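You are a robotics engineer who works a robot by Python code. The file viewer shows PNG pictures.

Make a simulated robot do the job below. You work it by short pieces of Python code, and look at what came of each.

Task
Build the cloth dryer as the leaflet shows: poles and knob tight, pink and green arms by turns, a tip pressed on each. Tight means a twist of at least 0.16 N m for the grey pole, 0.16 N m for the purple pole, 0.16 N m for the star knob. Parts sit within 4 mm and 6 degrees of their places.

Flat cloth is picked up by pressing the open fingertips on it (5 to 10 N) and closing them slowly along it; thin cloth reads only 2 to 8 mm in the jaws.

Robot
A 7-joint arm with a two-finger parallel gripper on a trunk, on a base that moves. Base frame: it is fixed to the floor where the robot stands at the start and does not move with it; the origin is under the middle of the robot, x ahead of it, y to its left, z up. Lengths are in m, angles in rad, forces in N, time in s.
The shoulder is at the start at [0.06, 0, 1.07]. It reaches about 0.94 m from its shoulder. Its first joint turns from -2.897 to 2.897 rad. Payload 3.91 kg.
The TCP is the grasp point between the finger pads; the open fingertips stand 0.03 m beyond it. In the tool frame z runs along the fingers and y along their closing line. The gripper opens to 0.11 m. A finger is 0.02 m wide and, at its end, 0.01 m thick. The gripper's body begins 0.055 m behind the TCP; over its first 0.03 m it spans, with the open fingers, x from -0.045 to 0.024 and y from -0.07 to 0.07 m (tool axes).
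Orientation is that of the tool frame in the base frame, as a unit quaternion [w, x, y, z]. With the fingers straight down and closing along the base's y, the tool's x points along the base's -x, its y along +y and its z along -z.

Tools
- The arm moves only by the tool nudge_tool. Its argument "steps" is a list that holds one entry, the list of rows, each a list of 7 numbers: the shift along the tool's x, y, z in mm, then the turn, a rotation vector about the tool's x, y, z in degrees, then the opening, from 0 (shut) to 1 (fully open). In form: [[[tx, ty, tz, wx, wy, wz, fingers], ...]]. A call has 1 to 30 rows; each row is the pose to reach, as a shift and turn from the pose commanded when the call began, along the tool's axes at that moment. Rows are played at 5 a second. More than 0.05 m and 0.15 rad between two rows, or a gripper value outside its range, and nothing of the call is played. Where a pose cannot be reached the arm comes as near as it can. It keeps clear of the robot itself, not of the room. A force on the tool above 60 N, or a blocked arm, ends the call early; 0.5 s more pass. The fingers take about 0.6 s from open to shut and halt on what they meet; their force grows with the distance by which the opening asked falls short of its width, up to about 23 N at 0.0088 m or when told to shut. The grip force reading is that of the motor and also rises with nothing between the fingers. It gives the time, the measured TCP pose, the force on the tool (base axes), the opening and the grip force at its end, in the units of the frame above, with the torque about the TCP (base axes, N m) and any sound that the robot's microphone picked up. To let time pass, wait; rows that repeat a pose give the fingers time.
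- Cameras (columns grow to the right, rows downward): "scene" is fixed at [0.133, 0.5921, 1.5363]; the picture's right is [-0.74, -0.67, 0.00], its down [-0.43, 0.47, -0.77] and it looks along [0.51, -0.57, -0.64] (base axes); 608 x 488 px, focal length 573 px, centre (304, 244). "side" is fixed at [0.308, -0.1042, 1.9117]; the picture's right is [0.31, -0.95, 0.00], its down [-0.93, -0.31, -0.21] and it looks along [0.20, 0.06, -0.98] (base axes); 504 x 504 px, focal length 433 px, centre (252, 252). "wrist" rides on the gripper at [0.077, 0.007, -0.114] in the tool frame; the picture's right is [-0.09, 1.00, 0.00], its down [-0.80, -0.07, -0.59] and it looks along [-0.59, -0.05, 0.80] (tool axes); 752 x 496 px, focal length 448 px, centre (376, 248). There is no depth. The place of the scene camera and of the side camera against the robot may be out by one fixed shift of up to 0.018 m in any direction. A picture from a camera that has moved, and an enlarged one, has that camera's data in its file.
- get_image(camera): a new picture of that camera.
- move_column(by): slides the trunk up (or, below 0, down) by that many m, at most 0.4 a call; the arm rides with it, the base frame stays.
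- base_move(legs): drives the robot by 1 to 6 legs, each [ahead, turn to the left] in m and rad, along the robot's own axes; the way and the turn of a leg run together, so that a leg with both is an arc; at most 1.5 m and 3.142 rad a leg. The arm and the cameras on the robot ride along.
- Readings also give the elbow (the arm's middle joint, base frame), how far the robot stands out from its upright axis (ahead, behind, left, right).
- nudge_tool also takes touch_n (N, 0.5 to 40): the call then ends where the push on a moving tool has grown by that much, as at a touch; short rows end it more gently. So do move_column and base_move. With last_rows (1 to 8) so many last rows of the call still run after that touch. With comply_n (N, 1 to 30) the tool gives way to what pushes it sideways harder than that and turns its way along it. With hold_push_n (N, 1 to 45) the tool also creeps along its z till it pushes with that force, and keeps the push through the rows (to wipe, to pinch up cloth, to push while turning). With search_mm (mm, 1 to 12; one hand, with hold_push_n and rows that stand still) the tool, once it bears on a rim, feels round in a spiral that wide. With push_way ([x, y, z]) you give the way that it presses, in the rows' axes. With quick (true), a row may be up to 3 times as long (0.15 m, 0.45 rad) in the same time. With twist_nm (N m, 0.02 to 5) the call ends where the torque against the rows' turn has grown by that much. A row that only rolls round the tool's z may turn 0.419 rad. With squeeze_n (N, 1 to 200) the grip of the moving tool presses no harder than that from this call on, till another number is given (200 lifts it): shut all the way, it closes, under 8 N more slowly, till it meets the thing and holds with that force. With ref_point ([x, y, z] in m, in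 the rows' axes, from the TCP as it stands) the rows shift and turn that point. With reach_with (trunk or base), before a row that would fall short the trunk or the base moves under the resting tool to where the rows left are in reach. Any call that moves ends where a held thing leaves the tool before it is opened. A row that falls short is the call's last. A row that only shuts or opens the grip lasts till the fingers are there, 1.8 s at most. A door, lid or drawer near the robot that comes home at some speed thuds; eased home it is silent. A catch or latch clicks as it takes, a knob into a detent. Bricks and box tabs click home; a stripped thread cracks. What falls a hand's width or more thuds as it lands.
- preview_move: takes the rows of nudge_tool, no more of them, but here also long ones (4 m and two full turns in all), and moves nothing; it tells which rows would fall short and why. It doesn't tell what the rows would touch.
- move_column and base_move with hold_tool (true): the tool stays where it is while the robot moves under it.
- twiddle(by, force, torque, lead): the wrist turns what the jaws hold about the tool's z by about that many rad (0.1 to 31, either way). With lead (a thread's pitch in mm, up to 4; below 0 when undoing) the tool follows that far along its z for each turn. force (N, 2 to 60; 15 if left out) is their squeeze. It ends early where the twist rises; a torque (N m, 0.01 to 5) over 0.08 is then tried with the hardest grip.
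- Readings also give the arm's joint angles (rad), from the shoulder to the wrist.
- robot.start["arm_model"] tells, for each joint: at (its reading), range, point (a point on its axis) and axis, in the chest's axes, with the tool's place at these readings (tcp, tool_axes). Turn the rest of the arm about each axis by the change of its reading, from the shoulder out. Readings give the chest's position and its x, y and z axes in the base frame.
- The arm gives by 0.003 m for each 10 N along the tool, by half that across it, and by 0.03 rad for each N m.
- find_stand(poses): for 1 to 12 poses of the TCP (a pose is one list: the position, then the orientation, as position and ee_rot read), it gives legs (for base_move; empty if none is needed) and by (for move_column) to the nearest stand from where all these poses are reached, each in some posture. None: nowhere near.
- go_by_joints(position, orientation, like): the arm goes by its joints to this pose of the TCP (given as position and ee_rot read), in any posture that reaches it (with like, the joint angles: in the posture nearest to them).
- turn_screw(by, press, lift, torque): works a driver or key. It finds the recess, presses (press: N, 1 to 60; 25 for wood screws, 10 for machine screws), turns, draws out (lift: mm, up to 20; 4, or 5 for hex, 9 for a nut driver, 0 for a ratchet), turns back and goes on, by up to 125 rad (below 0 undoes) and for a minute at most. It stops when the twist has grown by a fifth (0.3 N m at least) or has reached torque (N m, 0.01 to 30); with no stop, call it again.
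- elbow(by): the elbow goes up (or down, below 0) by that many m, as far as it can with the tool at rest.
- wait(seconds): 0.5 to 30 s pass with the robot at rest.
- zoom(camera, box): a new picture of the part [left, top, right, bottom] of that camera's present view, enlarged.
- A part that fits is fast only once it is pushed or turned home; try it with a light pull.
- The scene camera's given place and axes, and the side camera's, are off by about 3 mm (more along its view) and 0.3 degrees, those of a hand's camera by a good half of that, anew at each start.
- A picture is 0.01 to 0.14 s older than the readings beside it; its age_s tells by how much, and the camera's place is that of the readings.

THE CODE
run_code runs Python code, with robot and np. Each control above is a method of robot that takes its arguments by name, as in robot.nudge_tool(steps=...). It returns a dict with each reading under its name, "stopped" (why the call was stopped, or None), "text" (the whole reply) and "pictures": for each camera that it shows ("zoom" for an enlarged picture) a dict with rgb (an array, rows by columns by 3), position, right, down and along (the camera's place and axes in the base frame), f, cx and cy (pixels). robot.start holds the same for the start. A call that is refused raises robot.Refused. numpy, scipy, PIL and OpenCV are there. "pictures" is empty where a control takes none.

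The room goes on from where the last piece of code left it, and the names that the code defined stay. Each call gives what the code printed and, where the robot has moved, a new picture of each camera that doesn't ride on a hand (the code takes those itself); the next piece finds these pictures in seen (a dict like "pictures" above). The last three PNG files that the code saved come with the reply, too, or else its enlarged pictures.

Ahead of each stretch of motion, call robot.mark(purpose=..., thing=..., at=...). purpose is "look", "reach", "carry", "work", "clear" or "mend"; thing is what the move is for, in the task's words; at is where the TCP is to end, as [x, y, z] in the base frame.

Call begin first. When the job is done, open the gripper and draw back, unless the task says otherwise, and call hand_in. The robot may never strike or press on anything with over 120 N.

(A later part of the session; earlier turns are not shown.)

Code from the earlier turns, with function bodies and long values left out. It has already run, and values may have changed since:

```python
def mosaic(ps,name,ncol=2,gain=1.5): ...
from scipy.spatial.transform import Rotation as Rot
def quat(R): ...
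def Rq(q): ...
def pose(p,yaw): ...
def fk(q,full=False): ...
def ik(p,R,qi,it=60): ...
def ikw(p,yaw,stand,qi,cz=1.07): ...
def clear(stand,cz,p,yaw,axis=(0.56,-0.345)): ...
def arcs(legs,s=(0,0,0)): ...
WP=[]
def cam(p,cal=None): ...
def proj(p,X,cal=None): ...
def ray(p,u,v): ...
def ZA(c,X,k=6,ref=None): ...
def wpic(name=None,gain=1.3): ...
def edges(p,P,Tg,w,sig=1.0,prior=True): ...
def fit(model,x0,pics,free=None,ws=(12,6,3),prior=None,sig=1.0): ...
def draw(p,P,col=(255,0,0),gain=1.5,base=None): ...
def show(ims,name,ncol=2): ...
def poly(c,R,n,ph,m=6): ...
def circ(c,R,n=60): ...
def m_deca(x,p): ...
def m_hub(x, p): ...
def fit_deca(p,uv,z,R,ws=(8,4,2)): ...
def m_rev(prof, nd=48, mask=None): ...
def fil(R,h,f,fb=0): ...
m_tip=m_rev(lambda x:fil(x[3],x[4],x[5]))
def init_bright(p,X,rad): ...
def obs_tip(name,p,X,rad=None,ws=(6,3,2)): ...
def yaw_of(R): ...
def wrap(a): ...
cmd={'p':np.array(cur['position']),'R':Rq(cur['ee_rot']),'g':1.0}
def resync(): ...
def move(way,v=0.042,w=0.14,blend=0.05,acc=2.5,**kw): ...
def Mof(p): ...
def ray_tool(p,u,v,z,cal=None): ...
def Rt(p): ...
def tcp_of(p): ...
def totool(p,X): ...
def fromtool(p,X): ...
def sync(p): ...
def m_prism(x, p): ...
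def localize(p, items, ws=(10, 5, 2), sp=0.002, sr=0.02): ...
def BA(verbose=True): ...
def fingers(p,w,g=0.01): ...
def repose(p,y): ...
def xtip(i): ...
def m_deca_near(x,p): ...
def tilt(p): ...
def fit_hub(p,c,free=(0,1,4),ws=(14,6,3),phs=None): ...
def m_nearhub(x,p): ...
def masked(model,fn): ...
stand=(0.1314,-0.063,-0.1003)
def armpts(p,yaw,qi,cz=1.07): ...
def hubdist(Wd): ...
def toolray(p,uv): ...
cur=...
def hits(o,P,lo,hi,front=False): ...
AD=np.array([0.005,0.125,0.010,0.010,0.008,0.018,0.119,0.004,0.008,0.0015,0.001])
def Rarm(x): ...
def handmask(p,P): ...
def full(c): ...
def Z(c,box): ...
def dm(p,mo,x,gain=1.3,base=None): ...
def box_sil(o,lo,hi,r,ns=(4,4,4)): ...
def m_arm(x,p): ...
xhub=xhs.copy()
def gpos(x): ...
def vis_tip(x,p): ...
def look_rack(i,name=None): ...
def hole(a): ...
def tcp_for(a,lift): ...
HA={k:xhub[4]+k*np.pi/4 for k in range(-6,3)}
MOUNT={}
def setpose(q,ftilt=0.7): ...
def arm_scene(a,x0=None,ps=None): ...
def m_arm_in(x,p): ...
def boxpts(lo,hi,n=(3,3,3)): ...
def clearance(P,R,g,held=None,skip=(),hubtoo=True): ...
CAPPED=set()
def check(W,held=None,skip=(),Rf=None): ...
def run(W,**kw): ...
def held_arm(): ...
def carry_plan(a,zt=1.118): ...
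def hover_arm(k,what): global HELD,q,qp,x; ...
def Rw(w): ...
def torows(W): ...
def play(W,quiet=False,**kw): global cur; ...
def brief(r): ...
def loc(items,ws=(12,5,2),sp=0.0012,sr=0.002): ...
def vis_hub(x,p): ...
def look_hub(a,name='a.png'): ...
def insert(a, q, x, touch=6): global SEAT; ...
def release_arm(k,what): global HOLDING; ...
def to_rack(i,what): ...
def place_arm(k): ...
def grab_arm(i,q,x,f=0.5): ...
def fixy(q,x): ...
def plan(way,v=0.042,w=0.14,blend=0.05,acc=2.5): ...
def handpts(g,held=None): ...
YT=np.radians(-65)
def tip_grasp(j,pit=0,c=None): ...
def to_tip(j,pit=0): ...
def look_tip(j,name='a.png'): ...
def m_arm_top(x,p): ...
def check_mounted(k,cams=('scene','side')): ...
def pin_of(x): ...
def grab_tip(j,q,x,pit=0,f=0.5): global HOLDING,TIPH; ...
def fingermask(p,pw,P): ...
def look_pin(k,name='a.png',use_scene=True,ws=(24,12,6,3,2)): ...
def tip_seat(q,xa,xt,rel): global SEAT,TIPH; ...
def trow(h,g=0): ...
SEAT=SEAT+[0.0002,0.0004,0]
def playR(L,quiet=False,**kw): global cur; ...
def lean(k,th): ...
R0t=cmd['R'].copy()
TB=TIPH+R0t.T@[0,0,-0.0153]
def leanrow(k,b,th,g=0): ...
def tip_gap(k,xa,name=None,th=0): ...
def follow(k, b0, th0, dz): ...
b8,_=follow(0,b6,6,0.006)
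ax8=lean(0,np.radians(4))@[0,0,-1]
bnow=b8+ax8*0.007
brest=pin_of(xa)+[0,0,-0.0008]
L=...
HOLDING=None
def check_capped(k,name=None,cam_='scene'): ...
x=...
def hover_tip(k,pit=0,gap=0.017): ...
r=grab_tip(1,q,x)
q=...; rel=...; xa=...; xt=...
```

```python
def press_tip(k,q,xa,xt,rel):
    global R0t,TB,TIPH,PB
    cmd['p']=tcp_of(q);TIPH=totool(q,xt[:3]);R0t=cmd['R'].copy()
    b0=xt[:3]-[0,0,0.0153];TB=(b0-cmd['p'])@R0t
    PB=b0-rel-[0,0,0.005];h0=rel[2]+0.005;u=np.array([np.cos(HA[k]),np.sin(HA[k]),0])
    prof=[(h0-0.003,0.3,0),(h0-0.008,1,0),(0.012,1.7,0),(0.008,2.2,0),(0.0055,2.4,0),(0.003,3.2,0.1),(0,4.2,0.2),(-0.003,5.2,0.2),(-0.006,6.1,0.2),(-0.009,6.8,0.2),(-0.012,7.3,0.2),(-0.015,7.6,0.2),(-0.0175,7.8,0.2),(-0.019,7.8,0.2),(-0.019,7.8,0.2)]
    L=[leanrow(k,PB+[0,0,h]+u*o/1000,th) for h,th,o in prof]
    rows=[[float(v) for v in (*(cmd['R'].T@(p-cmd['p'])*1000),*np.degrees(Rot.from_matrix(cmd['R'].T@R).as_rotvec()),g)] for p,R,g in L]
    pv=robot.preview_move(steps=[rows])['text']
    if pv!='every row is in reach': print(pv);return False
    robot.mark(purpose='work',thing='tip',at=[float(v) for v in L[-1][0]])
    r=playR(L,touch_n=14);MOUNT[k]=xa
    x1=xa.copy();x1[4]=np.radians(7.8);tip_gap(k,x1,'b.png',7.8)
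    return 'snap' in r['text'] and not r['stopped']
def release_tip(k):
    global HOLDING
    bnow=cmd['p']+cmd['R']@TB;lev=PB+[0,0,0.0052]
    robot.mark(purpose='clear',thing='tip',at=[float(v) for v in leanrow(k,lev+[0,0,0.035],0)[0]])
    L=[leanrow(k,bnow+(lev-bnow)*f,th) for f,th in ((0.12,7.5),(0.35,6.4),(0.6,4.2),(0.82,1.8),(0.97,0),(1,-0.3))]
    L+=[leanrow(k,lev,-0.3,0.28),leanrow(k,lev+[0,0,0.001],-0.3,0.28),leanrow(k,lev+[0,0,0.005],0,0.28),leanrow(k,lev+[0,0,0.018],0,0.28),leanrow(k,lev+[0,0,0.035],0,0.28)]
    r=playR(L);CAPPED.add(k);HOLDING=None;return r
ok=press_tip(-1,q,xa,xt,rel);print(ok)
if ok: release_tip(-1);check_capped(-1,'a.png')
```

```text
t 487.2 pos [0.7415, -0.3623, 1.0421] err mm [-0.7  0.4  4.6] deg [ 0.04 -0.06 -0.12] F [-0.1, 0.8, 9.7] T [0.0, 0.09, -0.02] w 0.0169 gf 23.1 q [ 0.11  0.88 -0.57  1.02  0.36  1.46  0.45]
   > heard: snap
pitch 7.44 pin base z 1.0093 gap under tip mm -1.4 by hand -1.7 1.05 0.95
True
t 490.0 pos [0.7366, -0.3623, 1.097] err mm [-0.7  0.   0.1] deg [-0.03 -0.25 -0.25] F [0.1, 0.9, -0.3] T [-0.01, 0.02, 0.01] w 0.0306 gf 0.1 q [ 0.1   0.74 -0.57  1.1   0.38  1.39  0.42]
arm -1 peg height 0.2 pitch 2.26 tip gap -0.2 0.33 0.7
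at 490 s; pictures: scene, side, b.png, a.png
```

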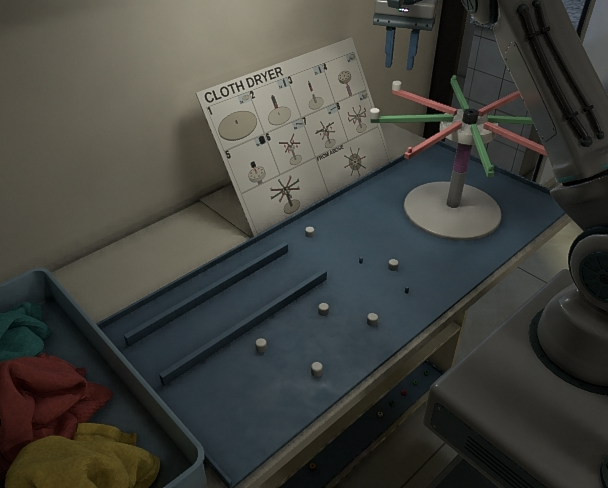

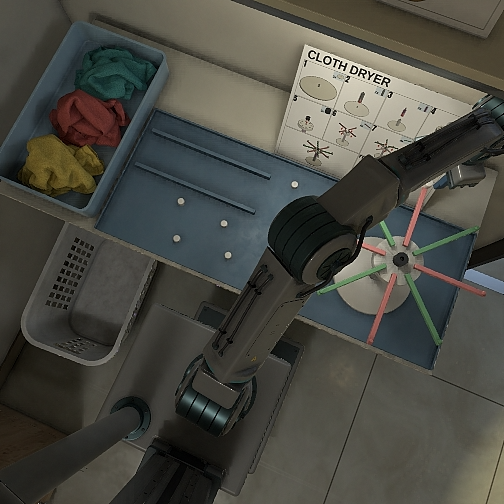

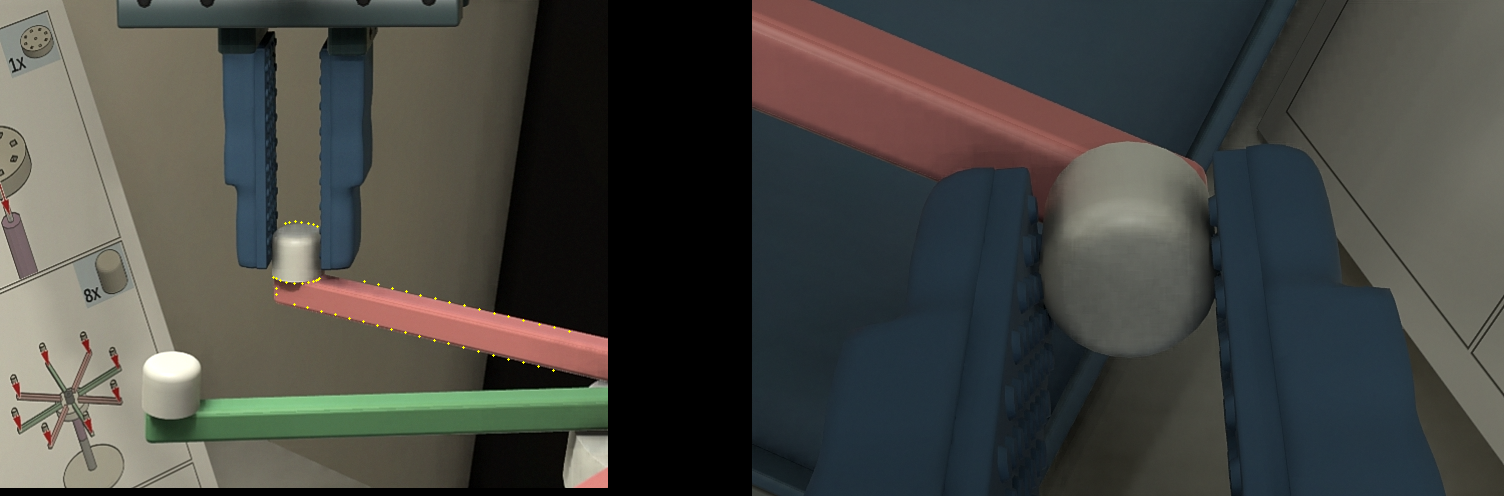

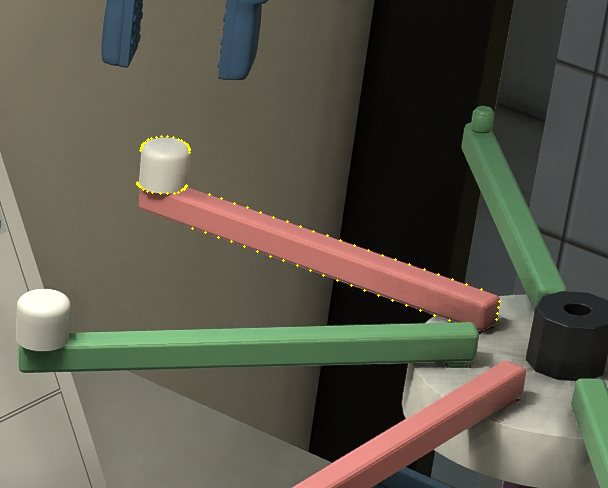

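```python
def fetch(j,k,pit=0):
    global q,xa,xt,rel
    cmd['yaw']=YT
    r=to_tip(j,pit)
    if not r or r['stopped']: return False
    q,x,m2=look_tip(j,'c.png')
    if m2>0.5 or np.linalg.norm(tcp_of(q)-cmd['p'])>0.006: print('check the picture');return False
    r=grab_tip(j,q,x,pit)
    if not 0.014<r['grip_width']<0.02: print('no tip');return False
    r=hover_tip(k,pit)
    if not r or r['stopped']: return False
    q,xa,xt,rel=look_pin(k);return True
fetch(0,-2)
```

```text
rows 13 clear mm {'arm-1': (25, 0), 'arm0': (29, 3)}
t 493.2 pos [0.7287, -0.0881, 0.8642] err mm [ 0.4 -0.9 -0.9] deg [ 0.1  -0.06 -0.19] F [0.3, 0.6, -0.2] T [-0.01, 0.02, -0.01] w 0.0363 gf 0.0 q [-0.36  0.8  -0.42  1.71  0.46  0.73  0.75]
n 1 y [ 0.3  0.3  0.6  0.3 -0.3  0. ] 0.18 true-cmd [-0.1  1.1 -0.7] rot err [-0.01 -0.06 -0.15] resid [0. 0.] 0.18
t 495.5 pos [0.7298, -0.0884, 0.8432] err mm [ 1.5 -1.2  1.1] deg [0.06 0.1  0.07] F [-0.35, -0.03, 0.08] T [0.04, 0.02, -0.01] w 0.0165 gf 23.0 q [-0.35  0.84 -0.4   1.7   0.47  0.69  0.74]
tip top in tool [ 0.6 -0.  18.6] planned [ 0.   0.  18.6] 0.37
rows 17 clear mm {'arm-2': (11, 16), 'arm0': (37, 9), 'leaflet': (40, 0)}
t 499.3 pos [0.6762, -0.485, 1.0807] err mm [ 1.5 -2.4 -0.9] deg [0.06 0.1  0.16] F [-0.4, 0.1, -0.9] T [0.02, -0.02, -0.01] w 0.0165 gf 23.6 q [ 0.34  0.81 -0.57  1.02  0.41  1.41  0.21]
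y [-0.1 -0.4  1.2  0.2 -0.8 -0.3 -0.5 -0.1  1.3 -1.4] res [np.float64(0.23), np.float64(0.2)] tip bottom - pin [ 0.46 -2.15 19.2 ] true-cmd [ 0.6 -2.6  0.2] rot [0.03 0.02 0.13]
at 499 s; pictures: scene, side, c.png, a.png
```

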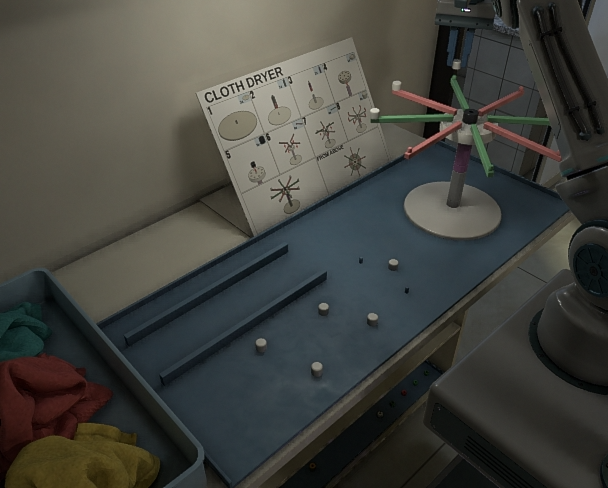

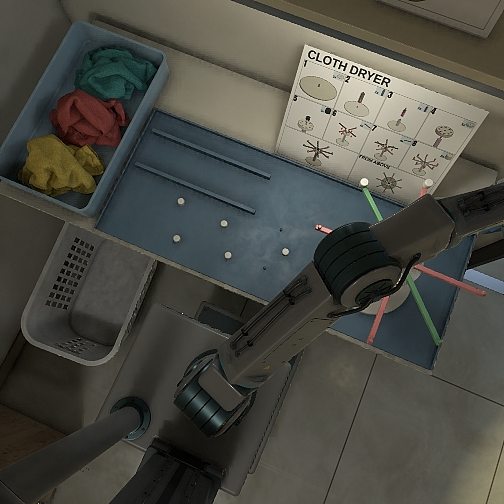

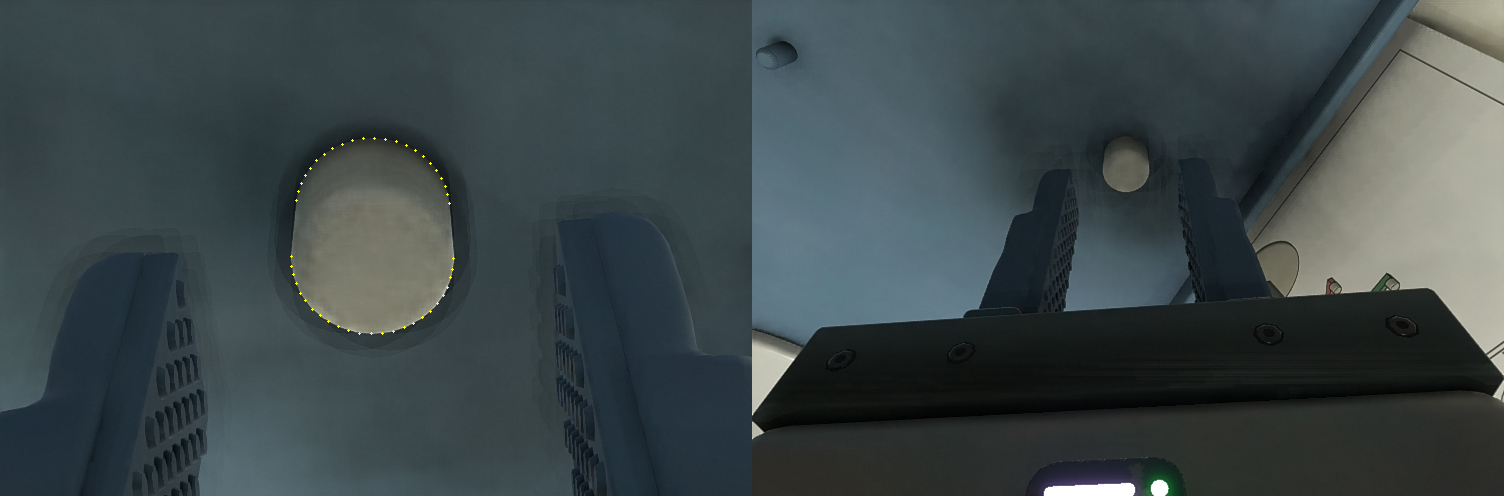

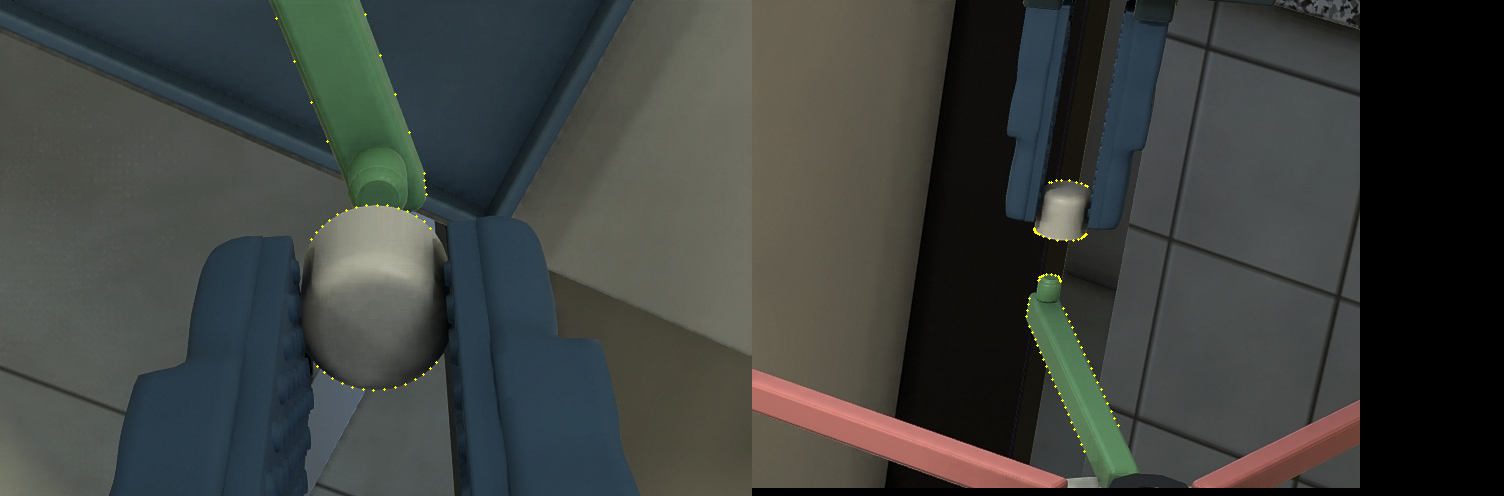

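```python
def pin_overlay(q,xa,name='a.png'):
    p=repose(ZA('wrist',pin_of(xa),6),np.r_[tcp_of(q)-tcp_of(WP[-1]),0,0,0]);R=Rarm(xa)
    P=np.vstack([circ([AD[6],0,AD[3]+0.008],0.0027,24)[0],circ([AD[6],0,AD[3]],0.00385,24)[0]])@R.T+xa[:3]
    show([draw(p,P,gain=1.5,col=(255,255,0))],name,1);return p
p=pin_overlay(q,xa)
```

```text
at 499 s; pictures: a.png
```

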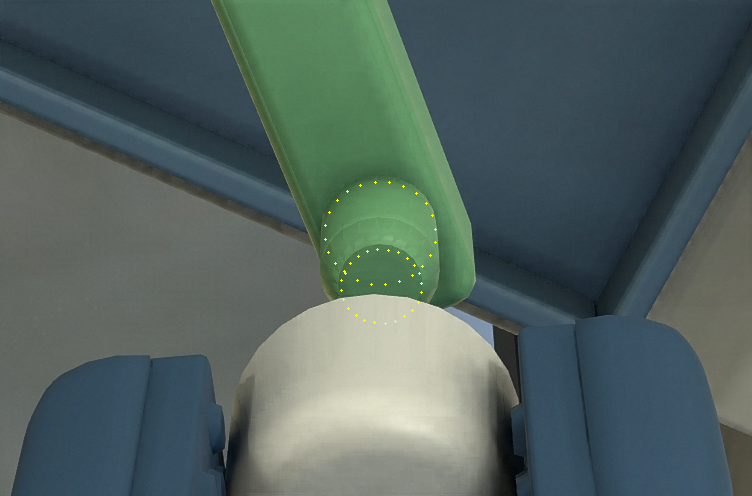

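```python
ok=press_tip(-2,q,xa,xt,rel);print(ok)
if ok:
    release_tip(-2);check_capped(-2,'a.png')
    cmd['yaw']=YT;cmd['pitch']=0;PIT=-0.27
    g=tip_grasp(2,PIT);print(g)
    mid=np.array([g[0],g[1]+0.03,1.105])
    W=plan([(*mid,YT,0.33,PIT),(g[0],g[1]+0.012,0.94,YT,0.33,PIT),(g[0],g[1],g[2]+0.023)],v=0.046,w=0.148,blend=0.05,acc=2)
    b=check(W,Rf=Rw);print(robot.preview_move(steps=[torows(W)])['text'])
    for w in W[4:]: print(np.round(w,3),{k:round(v*1000) for k,v in clearance(w[:3],Rw(w),w[4]).items() if v<0.05})
```

```text
t 502.5 pos [0.679, -0.4873, 1.0436] err mm [ 0.9 -0.5  5.3] deg [-0.1  -0.34  0.12] F [1.7, -3.1, 8.3] T [-0.03, -0.01, 0.02] w 0.0165 gf 22.8 q [ 0.4   0.93 -0.53  0.89  0.42  1.54  0.23]
   > heard: snap
pitch 8.06 pin base z 1.008 gap under tip mm 1.0 by hand 0.8 0.74 1.99
True
t 505.4 pos [0.6744, -0.4823, 1.099] err mm [-0.5  0.7  1.2] deg [ 0.13 -0.22  0.07] F [0.3, 0.0, 0.0] T [0.02, 0.01, -0.03] w 0.0307 gf 0.0 q [ 0.33  0.8  -0.59  1.    0.42  1.45  0.21]
arm -2 peg height 0.7 pitch 2.47 tip gap 0.0 0.31 0.12
[ 0.5442 -0.1115  0.8436]
rows 16 clear mm {'arm1': (31, 15), 'arm-2': (26, 0)}
every row is in reach
[ 0.618 -0.308  1.101 -1.134  0.302 -0.118] {'arm-1': 47, 'arm1': 48, 'arm0': 43, 'knob': 44}
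[ 0.604 -0.264  1.102 -1.134  0.307 -0.147] {'arm1': 44, 'arm0': 47}
[ 0.59  -0.221  1.103 -1.134  0.313 -0.176] {'arm1': 44}
[ 0.575 -0.177  1.103 -1.134  0.318 -0.206] {'arm1': 38}
[ 0.561 -0.134  1.104 -1.134  0.323 -0.235] {'arm1': 45}
[ 0.548 -0.094  1.091 -1.134  0.329 -0.263] {}
[ 0.544 -0.088  1.047 -1.134  0.33  -0.27 ] {}
[ 0.544 -0.093  1.002 -1.134  0.33  -0.27 ] {}
[ 0.544 -0.098  0.956 -1.134  0.33  -0.27 ] {'arm1': 36}
[ 0.544 -0.104  0.911 -1.134  0.33  -0.27 ] {'arm1': 40}
[ 0.544 -0.11   0.877 -1.134  0.33  -0.27 ] {'arm1': 36}
[ 0.544 -0.111  0.867 -1.134  0.33  -0.27 ] {'arm1': 31}
at 505 s; pictures: scene, side, b.png, a.png
```

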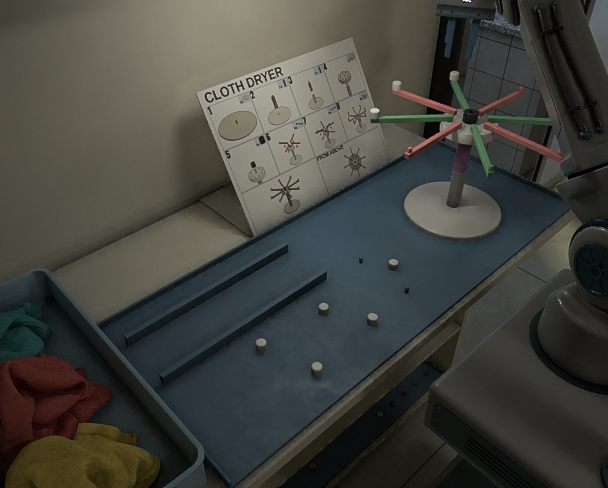

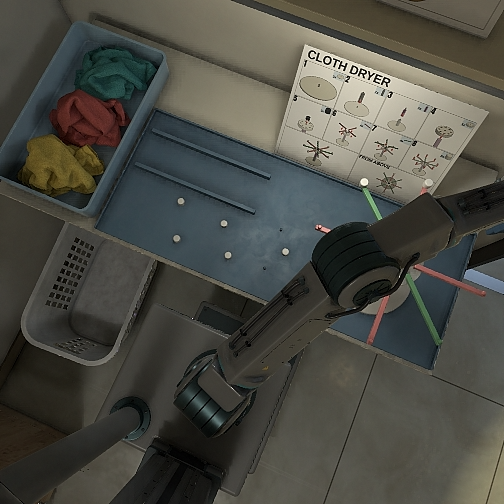

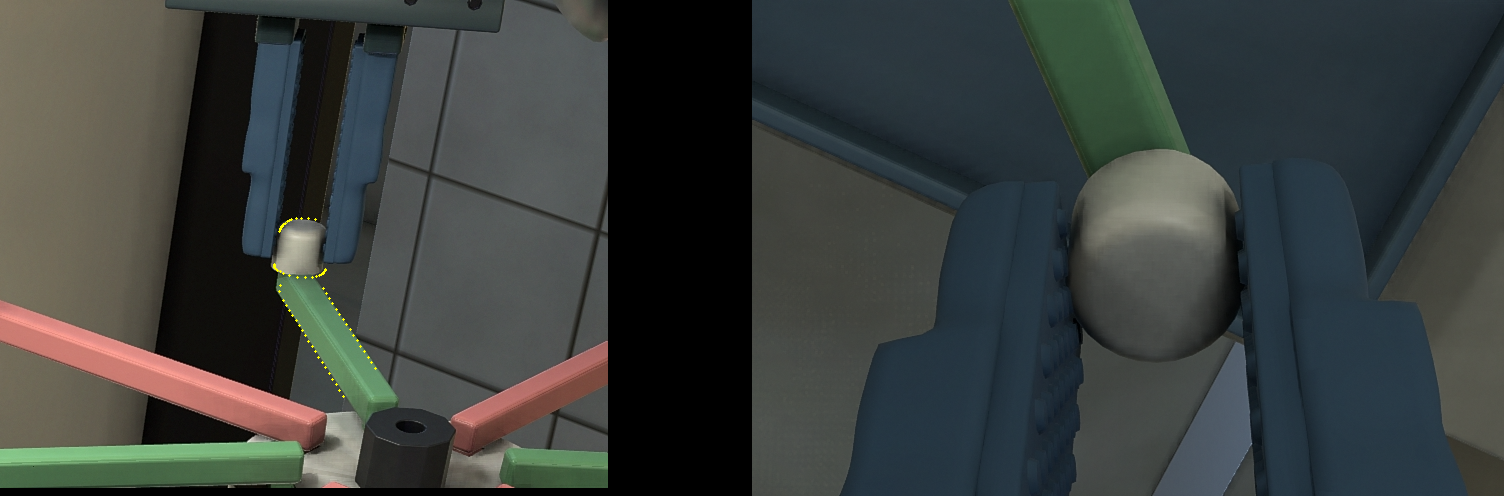

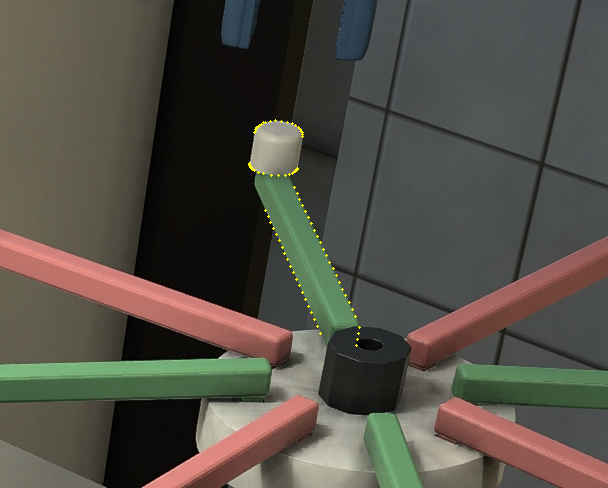

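```python
Rb=Rot.from_euler('z',stand[2]).as_matrix();cb=np.array([stand[0],stand[1],1.07])
qq=np.array(cur['joint angles'])
for w in list(W)+[np.r_[g,YT,0.3,PIT]]:
    qq,e=ik(Rb.T@(w[:3]-cb),Rb.T@Rw(w),qq);x_,R_,pts,axs=fk(qq,True);print(np.round(qq,2),np.round(pts[3]@Rb.T+cb,2))
```

```text
[ 0.3   0.77 -0.6   1.07  0.41  1.41  0.21] [ 0.45 -0.2   1.32]
[ 0.2   0.67 -0.62  1.25  0.37  1.31  0.23] [ 0.43 -0.17  1.35]
[ 0.07  0.55 -0.66  1.45  0.33  1.2   0.28] [ 0.41 -0.13  1.38]
[-0.06  0.44 -0.69  1.61  0.26  1.11  0.35] [ 0.38 -0.1   1.4 ]
[-0.19  0.34 -0.72  1.76  0.19  1.03  0.46] [ 0.35 -0.08  1.42]
[-0.34  0.24 -0.74  1.88  0.09  0.97  0.61] [ 0.31 -0.07  1.43]
[-0.48  0.14 -0.75  1.98 -0.03  0.93  0.8 ] [ 0.28 -0.06  1.44]
[-0.61  0.05 -0.72  2.06 -0.16  0.92  1.02] [ 0.24 -0.07  1.45]
[-0.71 -0.02 -0.66  2.13 -0.28  0.94  1.23] [ 0.22 -0.08  1.45]
[-0.78 -0.05 -0.59  2.2  -0.35  0.92  1.42] [ 0.21 -0.08  1.45]
[-0.78  0.02 -0.59  2.28 -0.35  0.78  1.46] [ 0.24 -0.06  1.45]
[-0.75  0.13 -0.6   2.34 -0.31  0.62  1.44] [ 0.27 -0.04  1.44]
[-0.7   0.25 -0.59  2.38 -0.25  0.45  1.39] [ 0.31 -0.02  1.43]
[-0.63  0.38 -0.54  2.41 -0.18  0.3   1.34] [0.35 0.   1.41]
[-0.57  0.48 -0.49  2.42 -0.15  0.19  1.32] [0.38 0.01 1.39]
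[-0.55  0.51 -0.48  2.42 -0.14  0.15  1.31] [0.39 0.01 1.38]
[-0.52  0.58 -0.44  2.41 -0.13  0.09  1.32] [0.41 0.01 1.37]
at 505 s; pictures: none, as the robot has not moved
```

```python
r=to_tip(2,PIT)
if r and not r['stopped']:
    q,x,m2=look_tip(2,'c.png')
    mosaic([Z('scene',[320,110,500,290]),Z('side',[220,160,380,320])],'a.png',2,1.6)
```

```text
rows 16 clear mm {'arm1': (31, 15), 'arm-2': (26, 0)}
t 509.0 pos [0.5436, -0.1099, 0.8677] err mm [-0.6  1.6  1.1] deg [-0.04  0.1   0.04] F [0.2, -1.1, 0.6] T [-0.01, -0.01, 0.03] w 0.036 gf 0.1 q [-0.54  0.51 -0.46  2.42 -0.2   0.16  1.37]
n 1 y [-1.7  2.2 -0.9  0.3  0.4 -0. ] 0.17 true-cmd [-0.3  3.   1.2] rot err [-0.04 -0.09  0.  ] resid [-0. -0.] 0.18
at 509 s; pictures: scene, side, c.png, a.png
```

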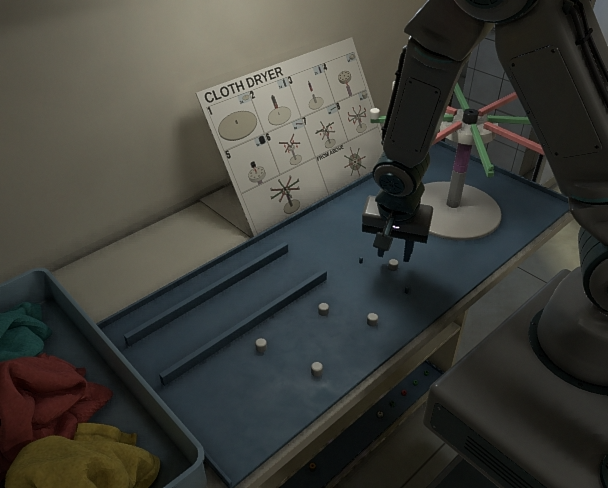

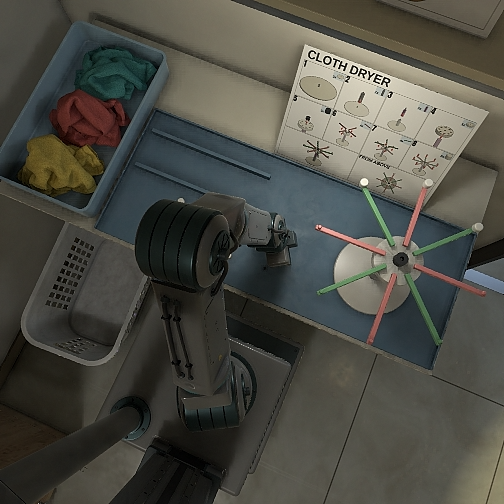

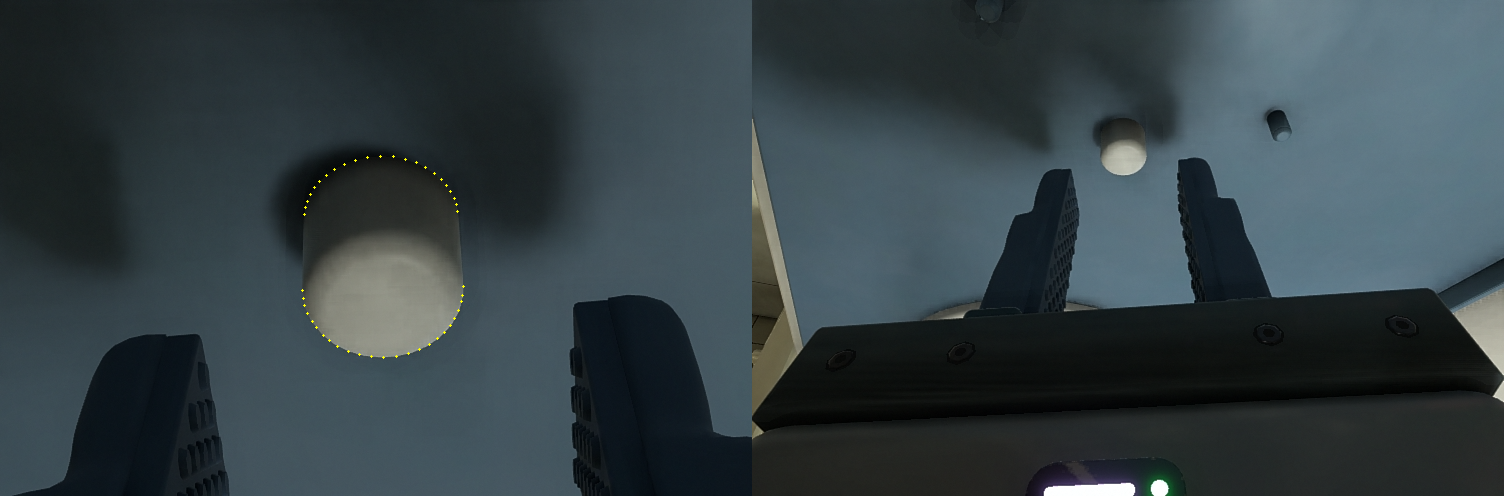

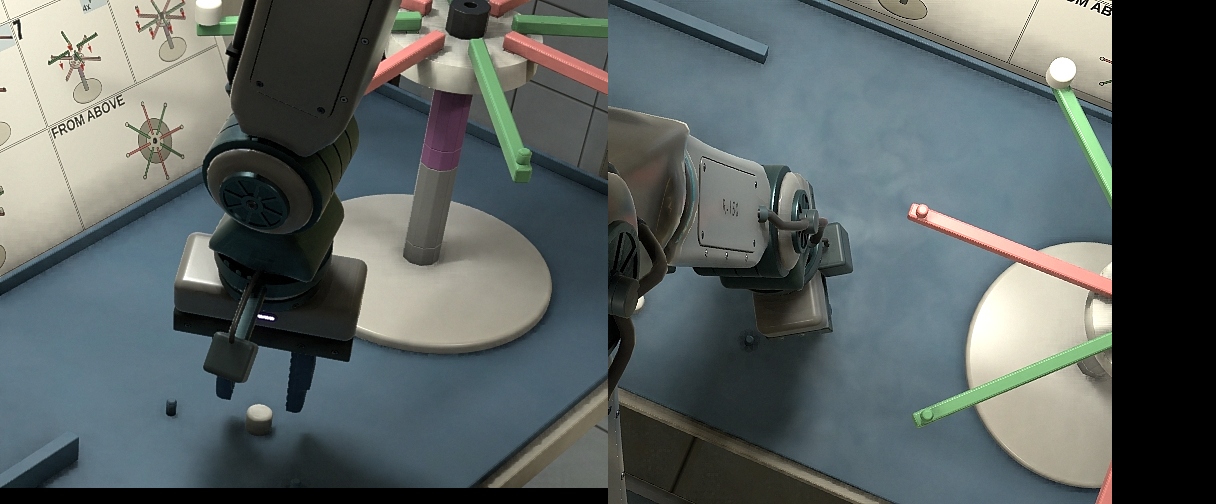

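```python
r=grab_tip(2,q,x,PIT)
if 0.014<r['grip_width']<0.02 and hover_tip(1,PIT): q,xa,xt,rel=look_pin(1);pin_overlay(q,xa,'b.png')
```

```text
t 511.2 pos [0.5456, -0.1134, 0.8424] err mm [ 1.4 -1.9 -1.2] deg [-0.04  0.1   0.04] F [0.03, 0.37, 0.05] T [-0.02, 0.02, 0.0] w 0.0169 gf 22.7 q [-0.51  0.58 -0.44  2.41 -0.19  0.08  1.37]
tip top in tool [-2.  -0.2 21.3] planned [-1.4  0.  21.2] 0.68
rows 10 clear mm {'arm1': (12, 9)}
t 513.8 pos [0.5725, -0.165, 1.0827] err mm [ 0.9 -3.  -0.3] deg [-0.04  0.1   0.04] F [-0.6, 0.4, 0.2] T [0.0, -0.02, -0.01] w 0.0169 gf 22.8 q [-0.65  0.04 -0.7   2.14 -0.27  0.83  1.16]
y [-0.5 -0.  -0.5  0.  -0.8  0.   0.3  0.  -0.7  1.3] res [np.float64(0.26), np.float64(0.25)] tip bottom - pin [-0.55 -1.34 20.81] true-cmd [-0.3 -2.3  0.2] rot [-0.06  0.01  0.03]
at 514 s; pictures: scene, side, a.png, b.png
```

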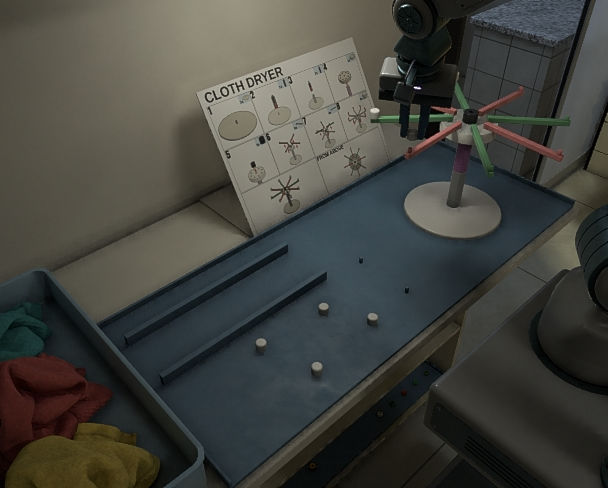

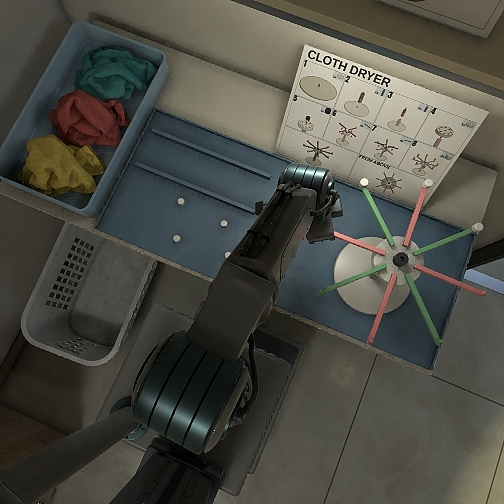

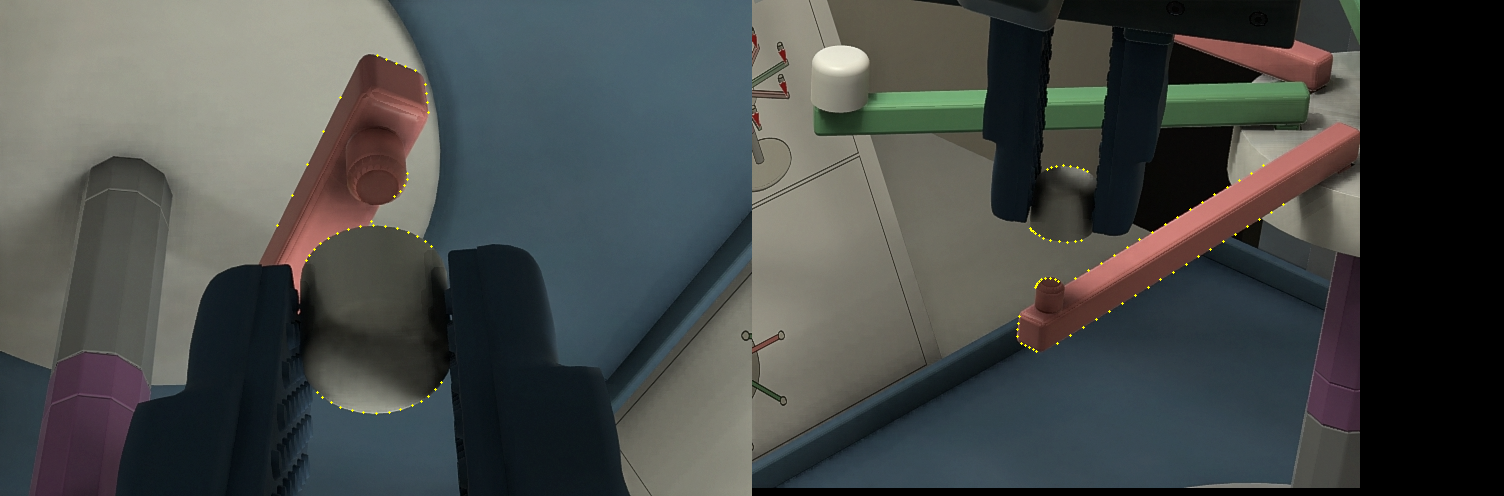

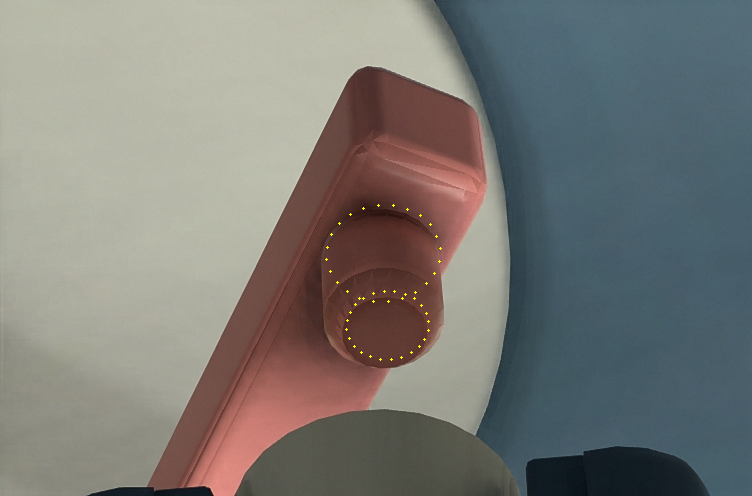

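```python
rel=rel+0.0003*np.array([np.cos(HA[1]),np.sin(HA[1]),0])
ok=press_tip(1,q,xa,xt,rel);print(ok)
if ok:
    release_tip(1);check_capped(1,'b.png')
    def to_tip(j,pit=0):
        g=tip_grasp(j,pit);p=cmd['p'].copy()
        mid=np.array([g[0]+0.25*(p[0]-g[0]),-0.06,1.105])
        if p[1]>-0.25: mid=np.array([0.5*(g[0]+p[0]),0.5*(g[1]+p[1])+0.02,1.09])
        W=plan([(*mid,YT,0.33,0.5*cmd['pitch']),(g[0],g[1],0.94,YT,0.33,pit),(g[0],g[1],g[2]+0.023)],v=0.046,w=0.148,blend=0.05,acc=2)
        b=check(W,Rf=Rw)
        if min(v for n,(v,_) in b.items())<0.012: print('too close');return None
        robot.mark(purpose='reach',thing='tip',at=[float(v) for v in g])
        return run(W)
    if fetch(4,-3): pin_overlay(q,xa,'d.png')
```

```text
t 517.0 pos [0.5727, -0.1588, 1.0407] err mm [ 0.5 -0.4  3.5] deg [-0.59  0.04  0.13] F [-0.4, -1.4, 9.8] T [-0.14, -0.03, -0.03] w 0.0169 gf 22.7 q [-0.71  0.15 -0.69  2.22 -0.44  0.72  1.37]
   > heard: snap
pitch 7.79 pin base z 1.0089 gap under tip mm -1.9 by hand -2.8 0.41 0.68
True
t 519.8 pos [0.5723, -0.1624, 1.0966] err mm [ 0.5  0.8 -1. ] deg [ 0.25 -0.06  0.24] F [-0.1, -0.2, -0.5] T [-0.02, 0.01, -0.03] w 0.0307 gf 0.0 q [-0.63  0.02 -0.66  2.12 -0.27  0.88  1.16]
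arm 1 peg height 0.8 pitch 2.38 tip gap 0.4 0.22 0.86
rows 11 clear mm {'arm1': (25, 0)}
t 522.3 pos [0.5687, 0.057, 0.8656] err mm [-0.4  1.1  0.4] deg [ 0.1  -0.06 -0.09] F [0.5, -0.1, 0.2] T [0.07, -0.01, 0.07] w 0.0359 gf 0.0 q [-0.64  0.55 -0.25  2.2   0.32  0.42  1.17]
n 2 y [ 0.5 -0.4  0.7  1.6 -1.6 -0.2] 0.42 true-cmd [0.1 2.8 0.9] rot err [ 0.09 -0.11 -0.05] resid [0. 0.] 0.33
t 524.6 pos [0.5695, 0.0538, 0.8415] err mm [ 0.4 -2.1 -0.7] deg [ 0.1  -0.06 -0.09] F [0.07, -0.14, -0.08] T [0.0, 0.01, 0.01] w 0.0171 gf 23.5 q [-0.59  0.61 -0.21  2.2   0.35  0.36  1.13]
tip top in tool [ 0.8 -0.1 18.6] planned [ 0.   0.  18.6] 0.36
rows 19 clear mm {'arm-3': (11, 18), 'arm1': (37, 9)}
t 528.8 pos [0.5466, -0.5287, 1.0802] err mm [ 1.6 -4.  -1.2] deg [ 0.1  -0.06 -0.09] F [0.5, -0.1, -0.1] T [0.01, 0.01, 0.01] w 0.0171 gf 22.7 q [ 0.39  0.66 -0.7   1.34  0.43  1.28 -0.06]
y [-0.1 -0.3  0.8  0.1 -0.7 -0.1  0.5  0.  -1.  -0.9] res [np.float64(0.13), np.float64(0.29)] tip bottom - pin [ 1.23 -2.35 20.79] true-cmd [ 1.5 -3.7 -0.4] rot [-0.01 -0.07 -0.05]
at 529 s; pictures: scene, side, c.png, a.png, d.png
```

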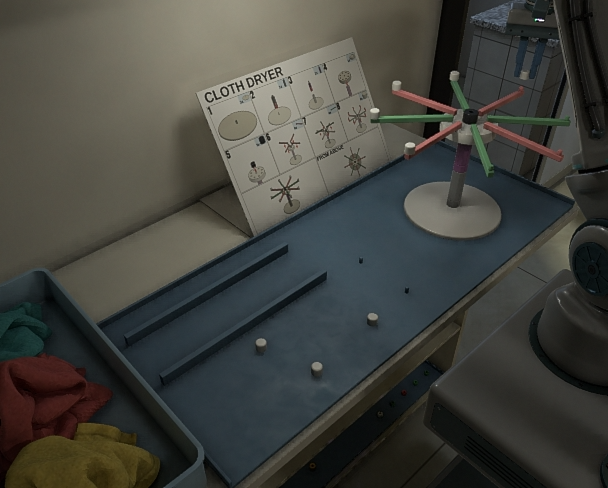

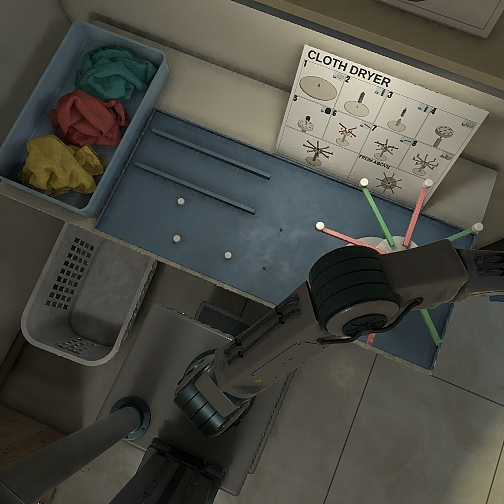

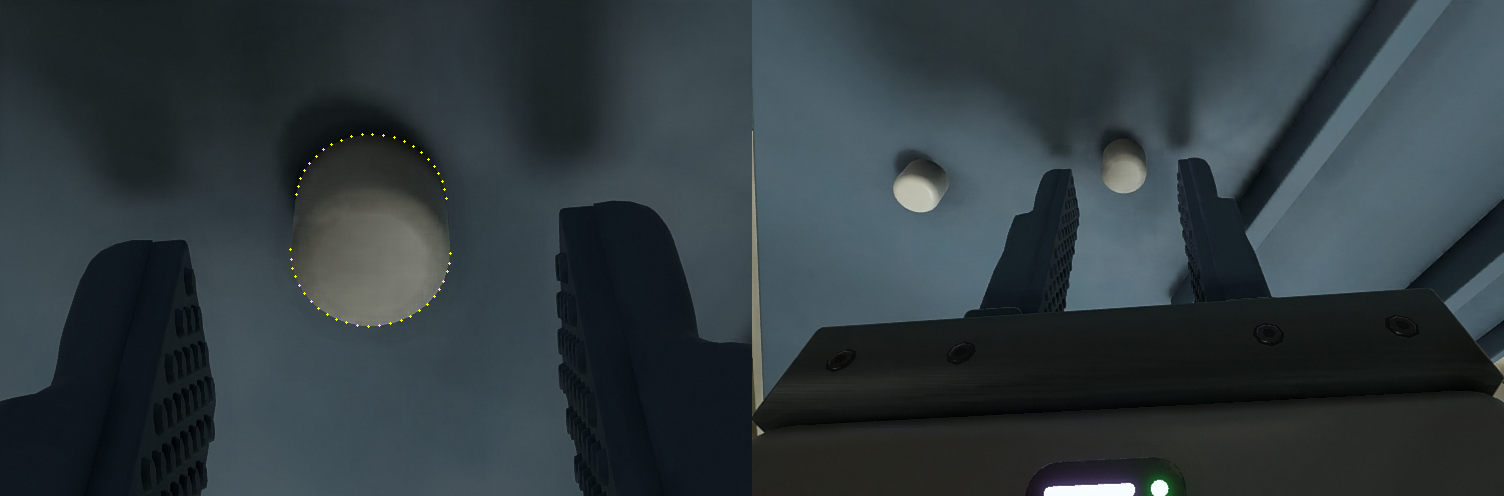

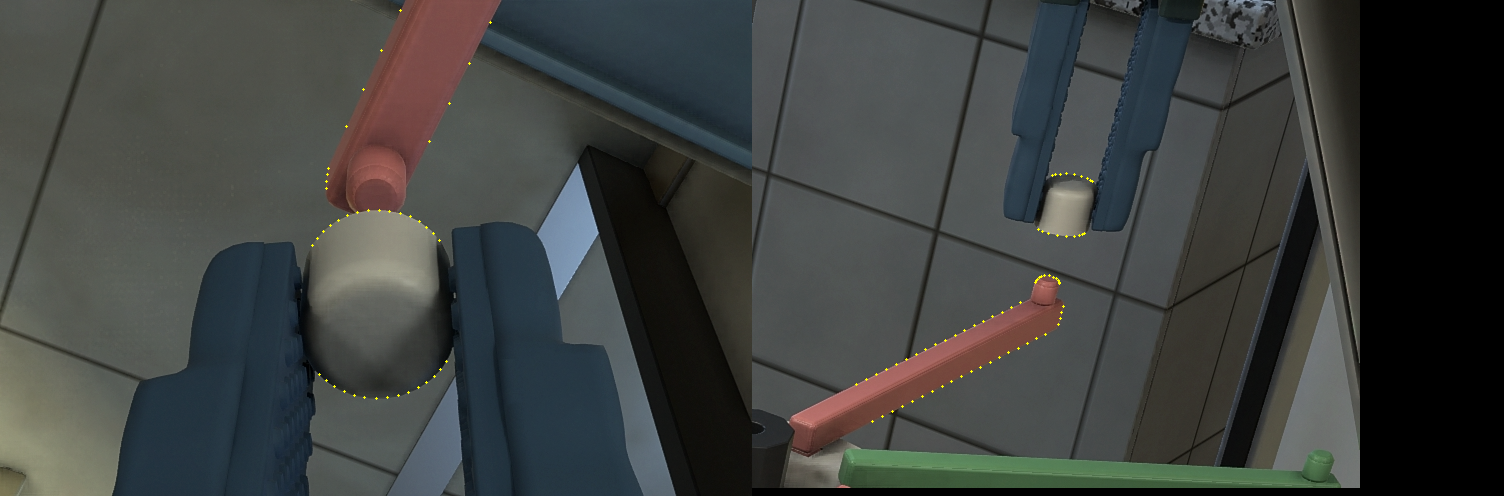

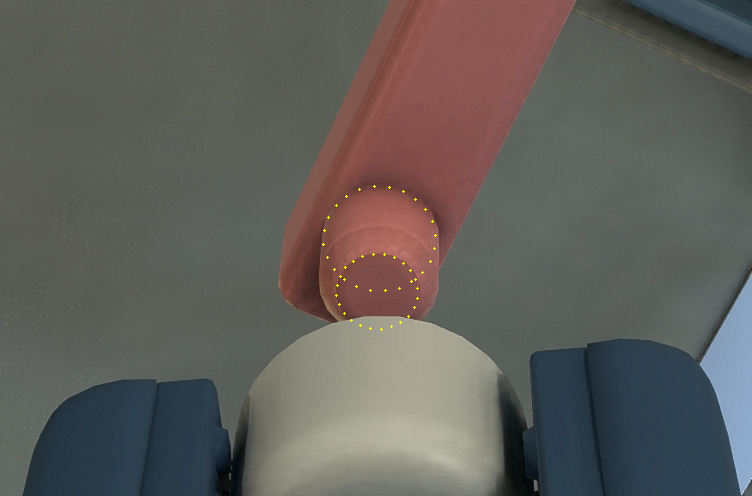

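```python
ok=press_tip(-3,q,xa,xt,rel);print(ok)
if ok:
    release_tip(-3);check_capped(-3,'b.png')
    if fetch(6,-4): pin_overlay(q,xa,'d.png')
```

```text
t 532.0 pos [0.5441, -0.5315, 1.0387] err mm [-0.7 -0.9  2.9] deg [-0.06 -0.06  0.23] F [1.6, -3.8, 9.7] T [0.03, -0.01, -0.03] w 0.0171 gf 23.5 q [ 0.47  0.75 -0.65  1.3   0.51  1.36 -0.13]
   > heard: snap
pitch 8.25 pin base z 1.0076 gap under tip mm -0.9 by hand -0.6 0.73 0.77
True
t 534.9 pos [0.5447, -0.5264, 1.0946] err mm [-0.5 -0.4 -0.8] deg [-0.29  0.18  0.16] F [0.0, -1.0, -0.4] T [-0.01, 0.01, 0.01] w 0.031 gf 0.1 q [ 0.38  0.65 -0.71  1.33  0.42  1.31 -0.06]
arm -3 peg height 0.3 pitch 2.42 tip gap -0.1 0.14 0.3
rows 20 clear mm {'arm-3': (23, 0), 'arm1': (30, 7), 'knob': (32, 3)}
t 539.3 pos [0.5904, 0.1851, 0.863] err mm [-1.4  1.9 -2.2] deg [ 0.04 -0.16  0.16] F [-0.6, 0.1, -0.3] T [0.0, 0.01, 0.0] w 0.0368 gf 0.0 q [-0.89  0.67 -0.28  1.95  0.32  0.56  1.42]
n 2 y [ 0.   0.3 -0.5  1.5 -2.4 -1.6] 0.41 true-cmd [-1.1  2.6 -1.2] rot err [-0.03 -0.29  0.08] resid [0. 0.] 0.41
t 541.3 pos [0.5909, 0.1832, 0.8415] err mm [-0.9 -0.  -0.7] deg [-0.07  0.32  0.16] F [-0.1, -0.27, 0.09] T [0.01, -0.01, 0.0] w 0.017 gf 22.9 q [-0.86  0.72 -0.26  1.94  0.34  0.53  1.4 ]
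tip top in tool [-0.5 -0.2 18.6] planned [ 0.   0.  18.6] 0.49
rows 20 clear mm {'arm-4': (11, 19)}
t 545.8 pos [0.4237, -0.4636, 1.0822] err mm [ 0.8 -2.9  0.7] deg [-0.07  0.32  0.16] F [0.8, 0.5, 1.0] T [0.05, 0.02, 0.04] w 0.017 gf 22.8 q [ 0.16  0.41 -0.98  1.83  0.37  1.11 -0.24]
y [-0.4  0.6 -0.5  0.2 -1.1 -0.5  0.1  0.1 -0.3 -1.6] res [np.float64(0.25), np.float64(0.31)] tip bottom - pin [ 0.41 -1.05 21.12] true-cmd [ 0.6 -2.3  0.3] rot [-0.13  0.47  0.14]
at 546 s; pictures: scene, side, c.png, a.png, d.png
```

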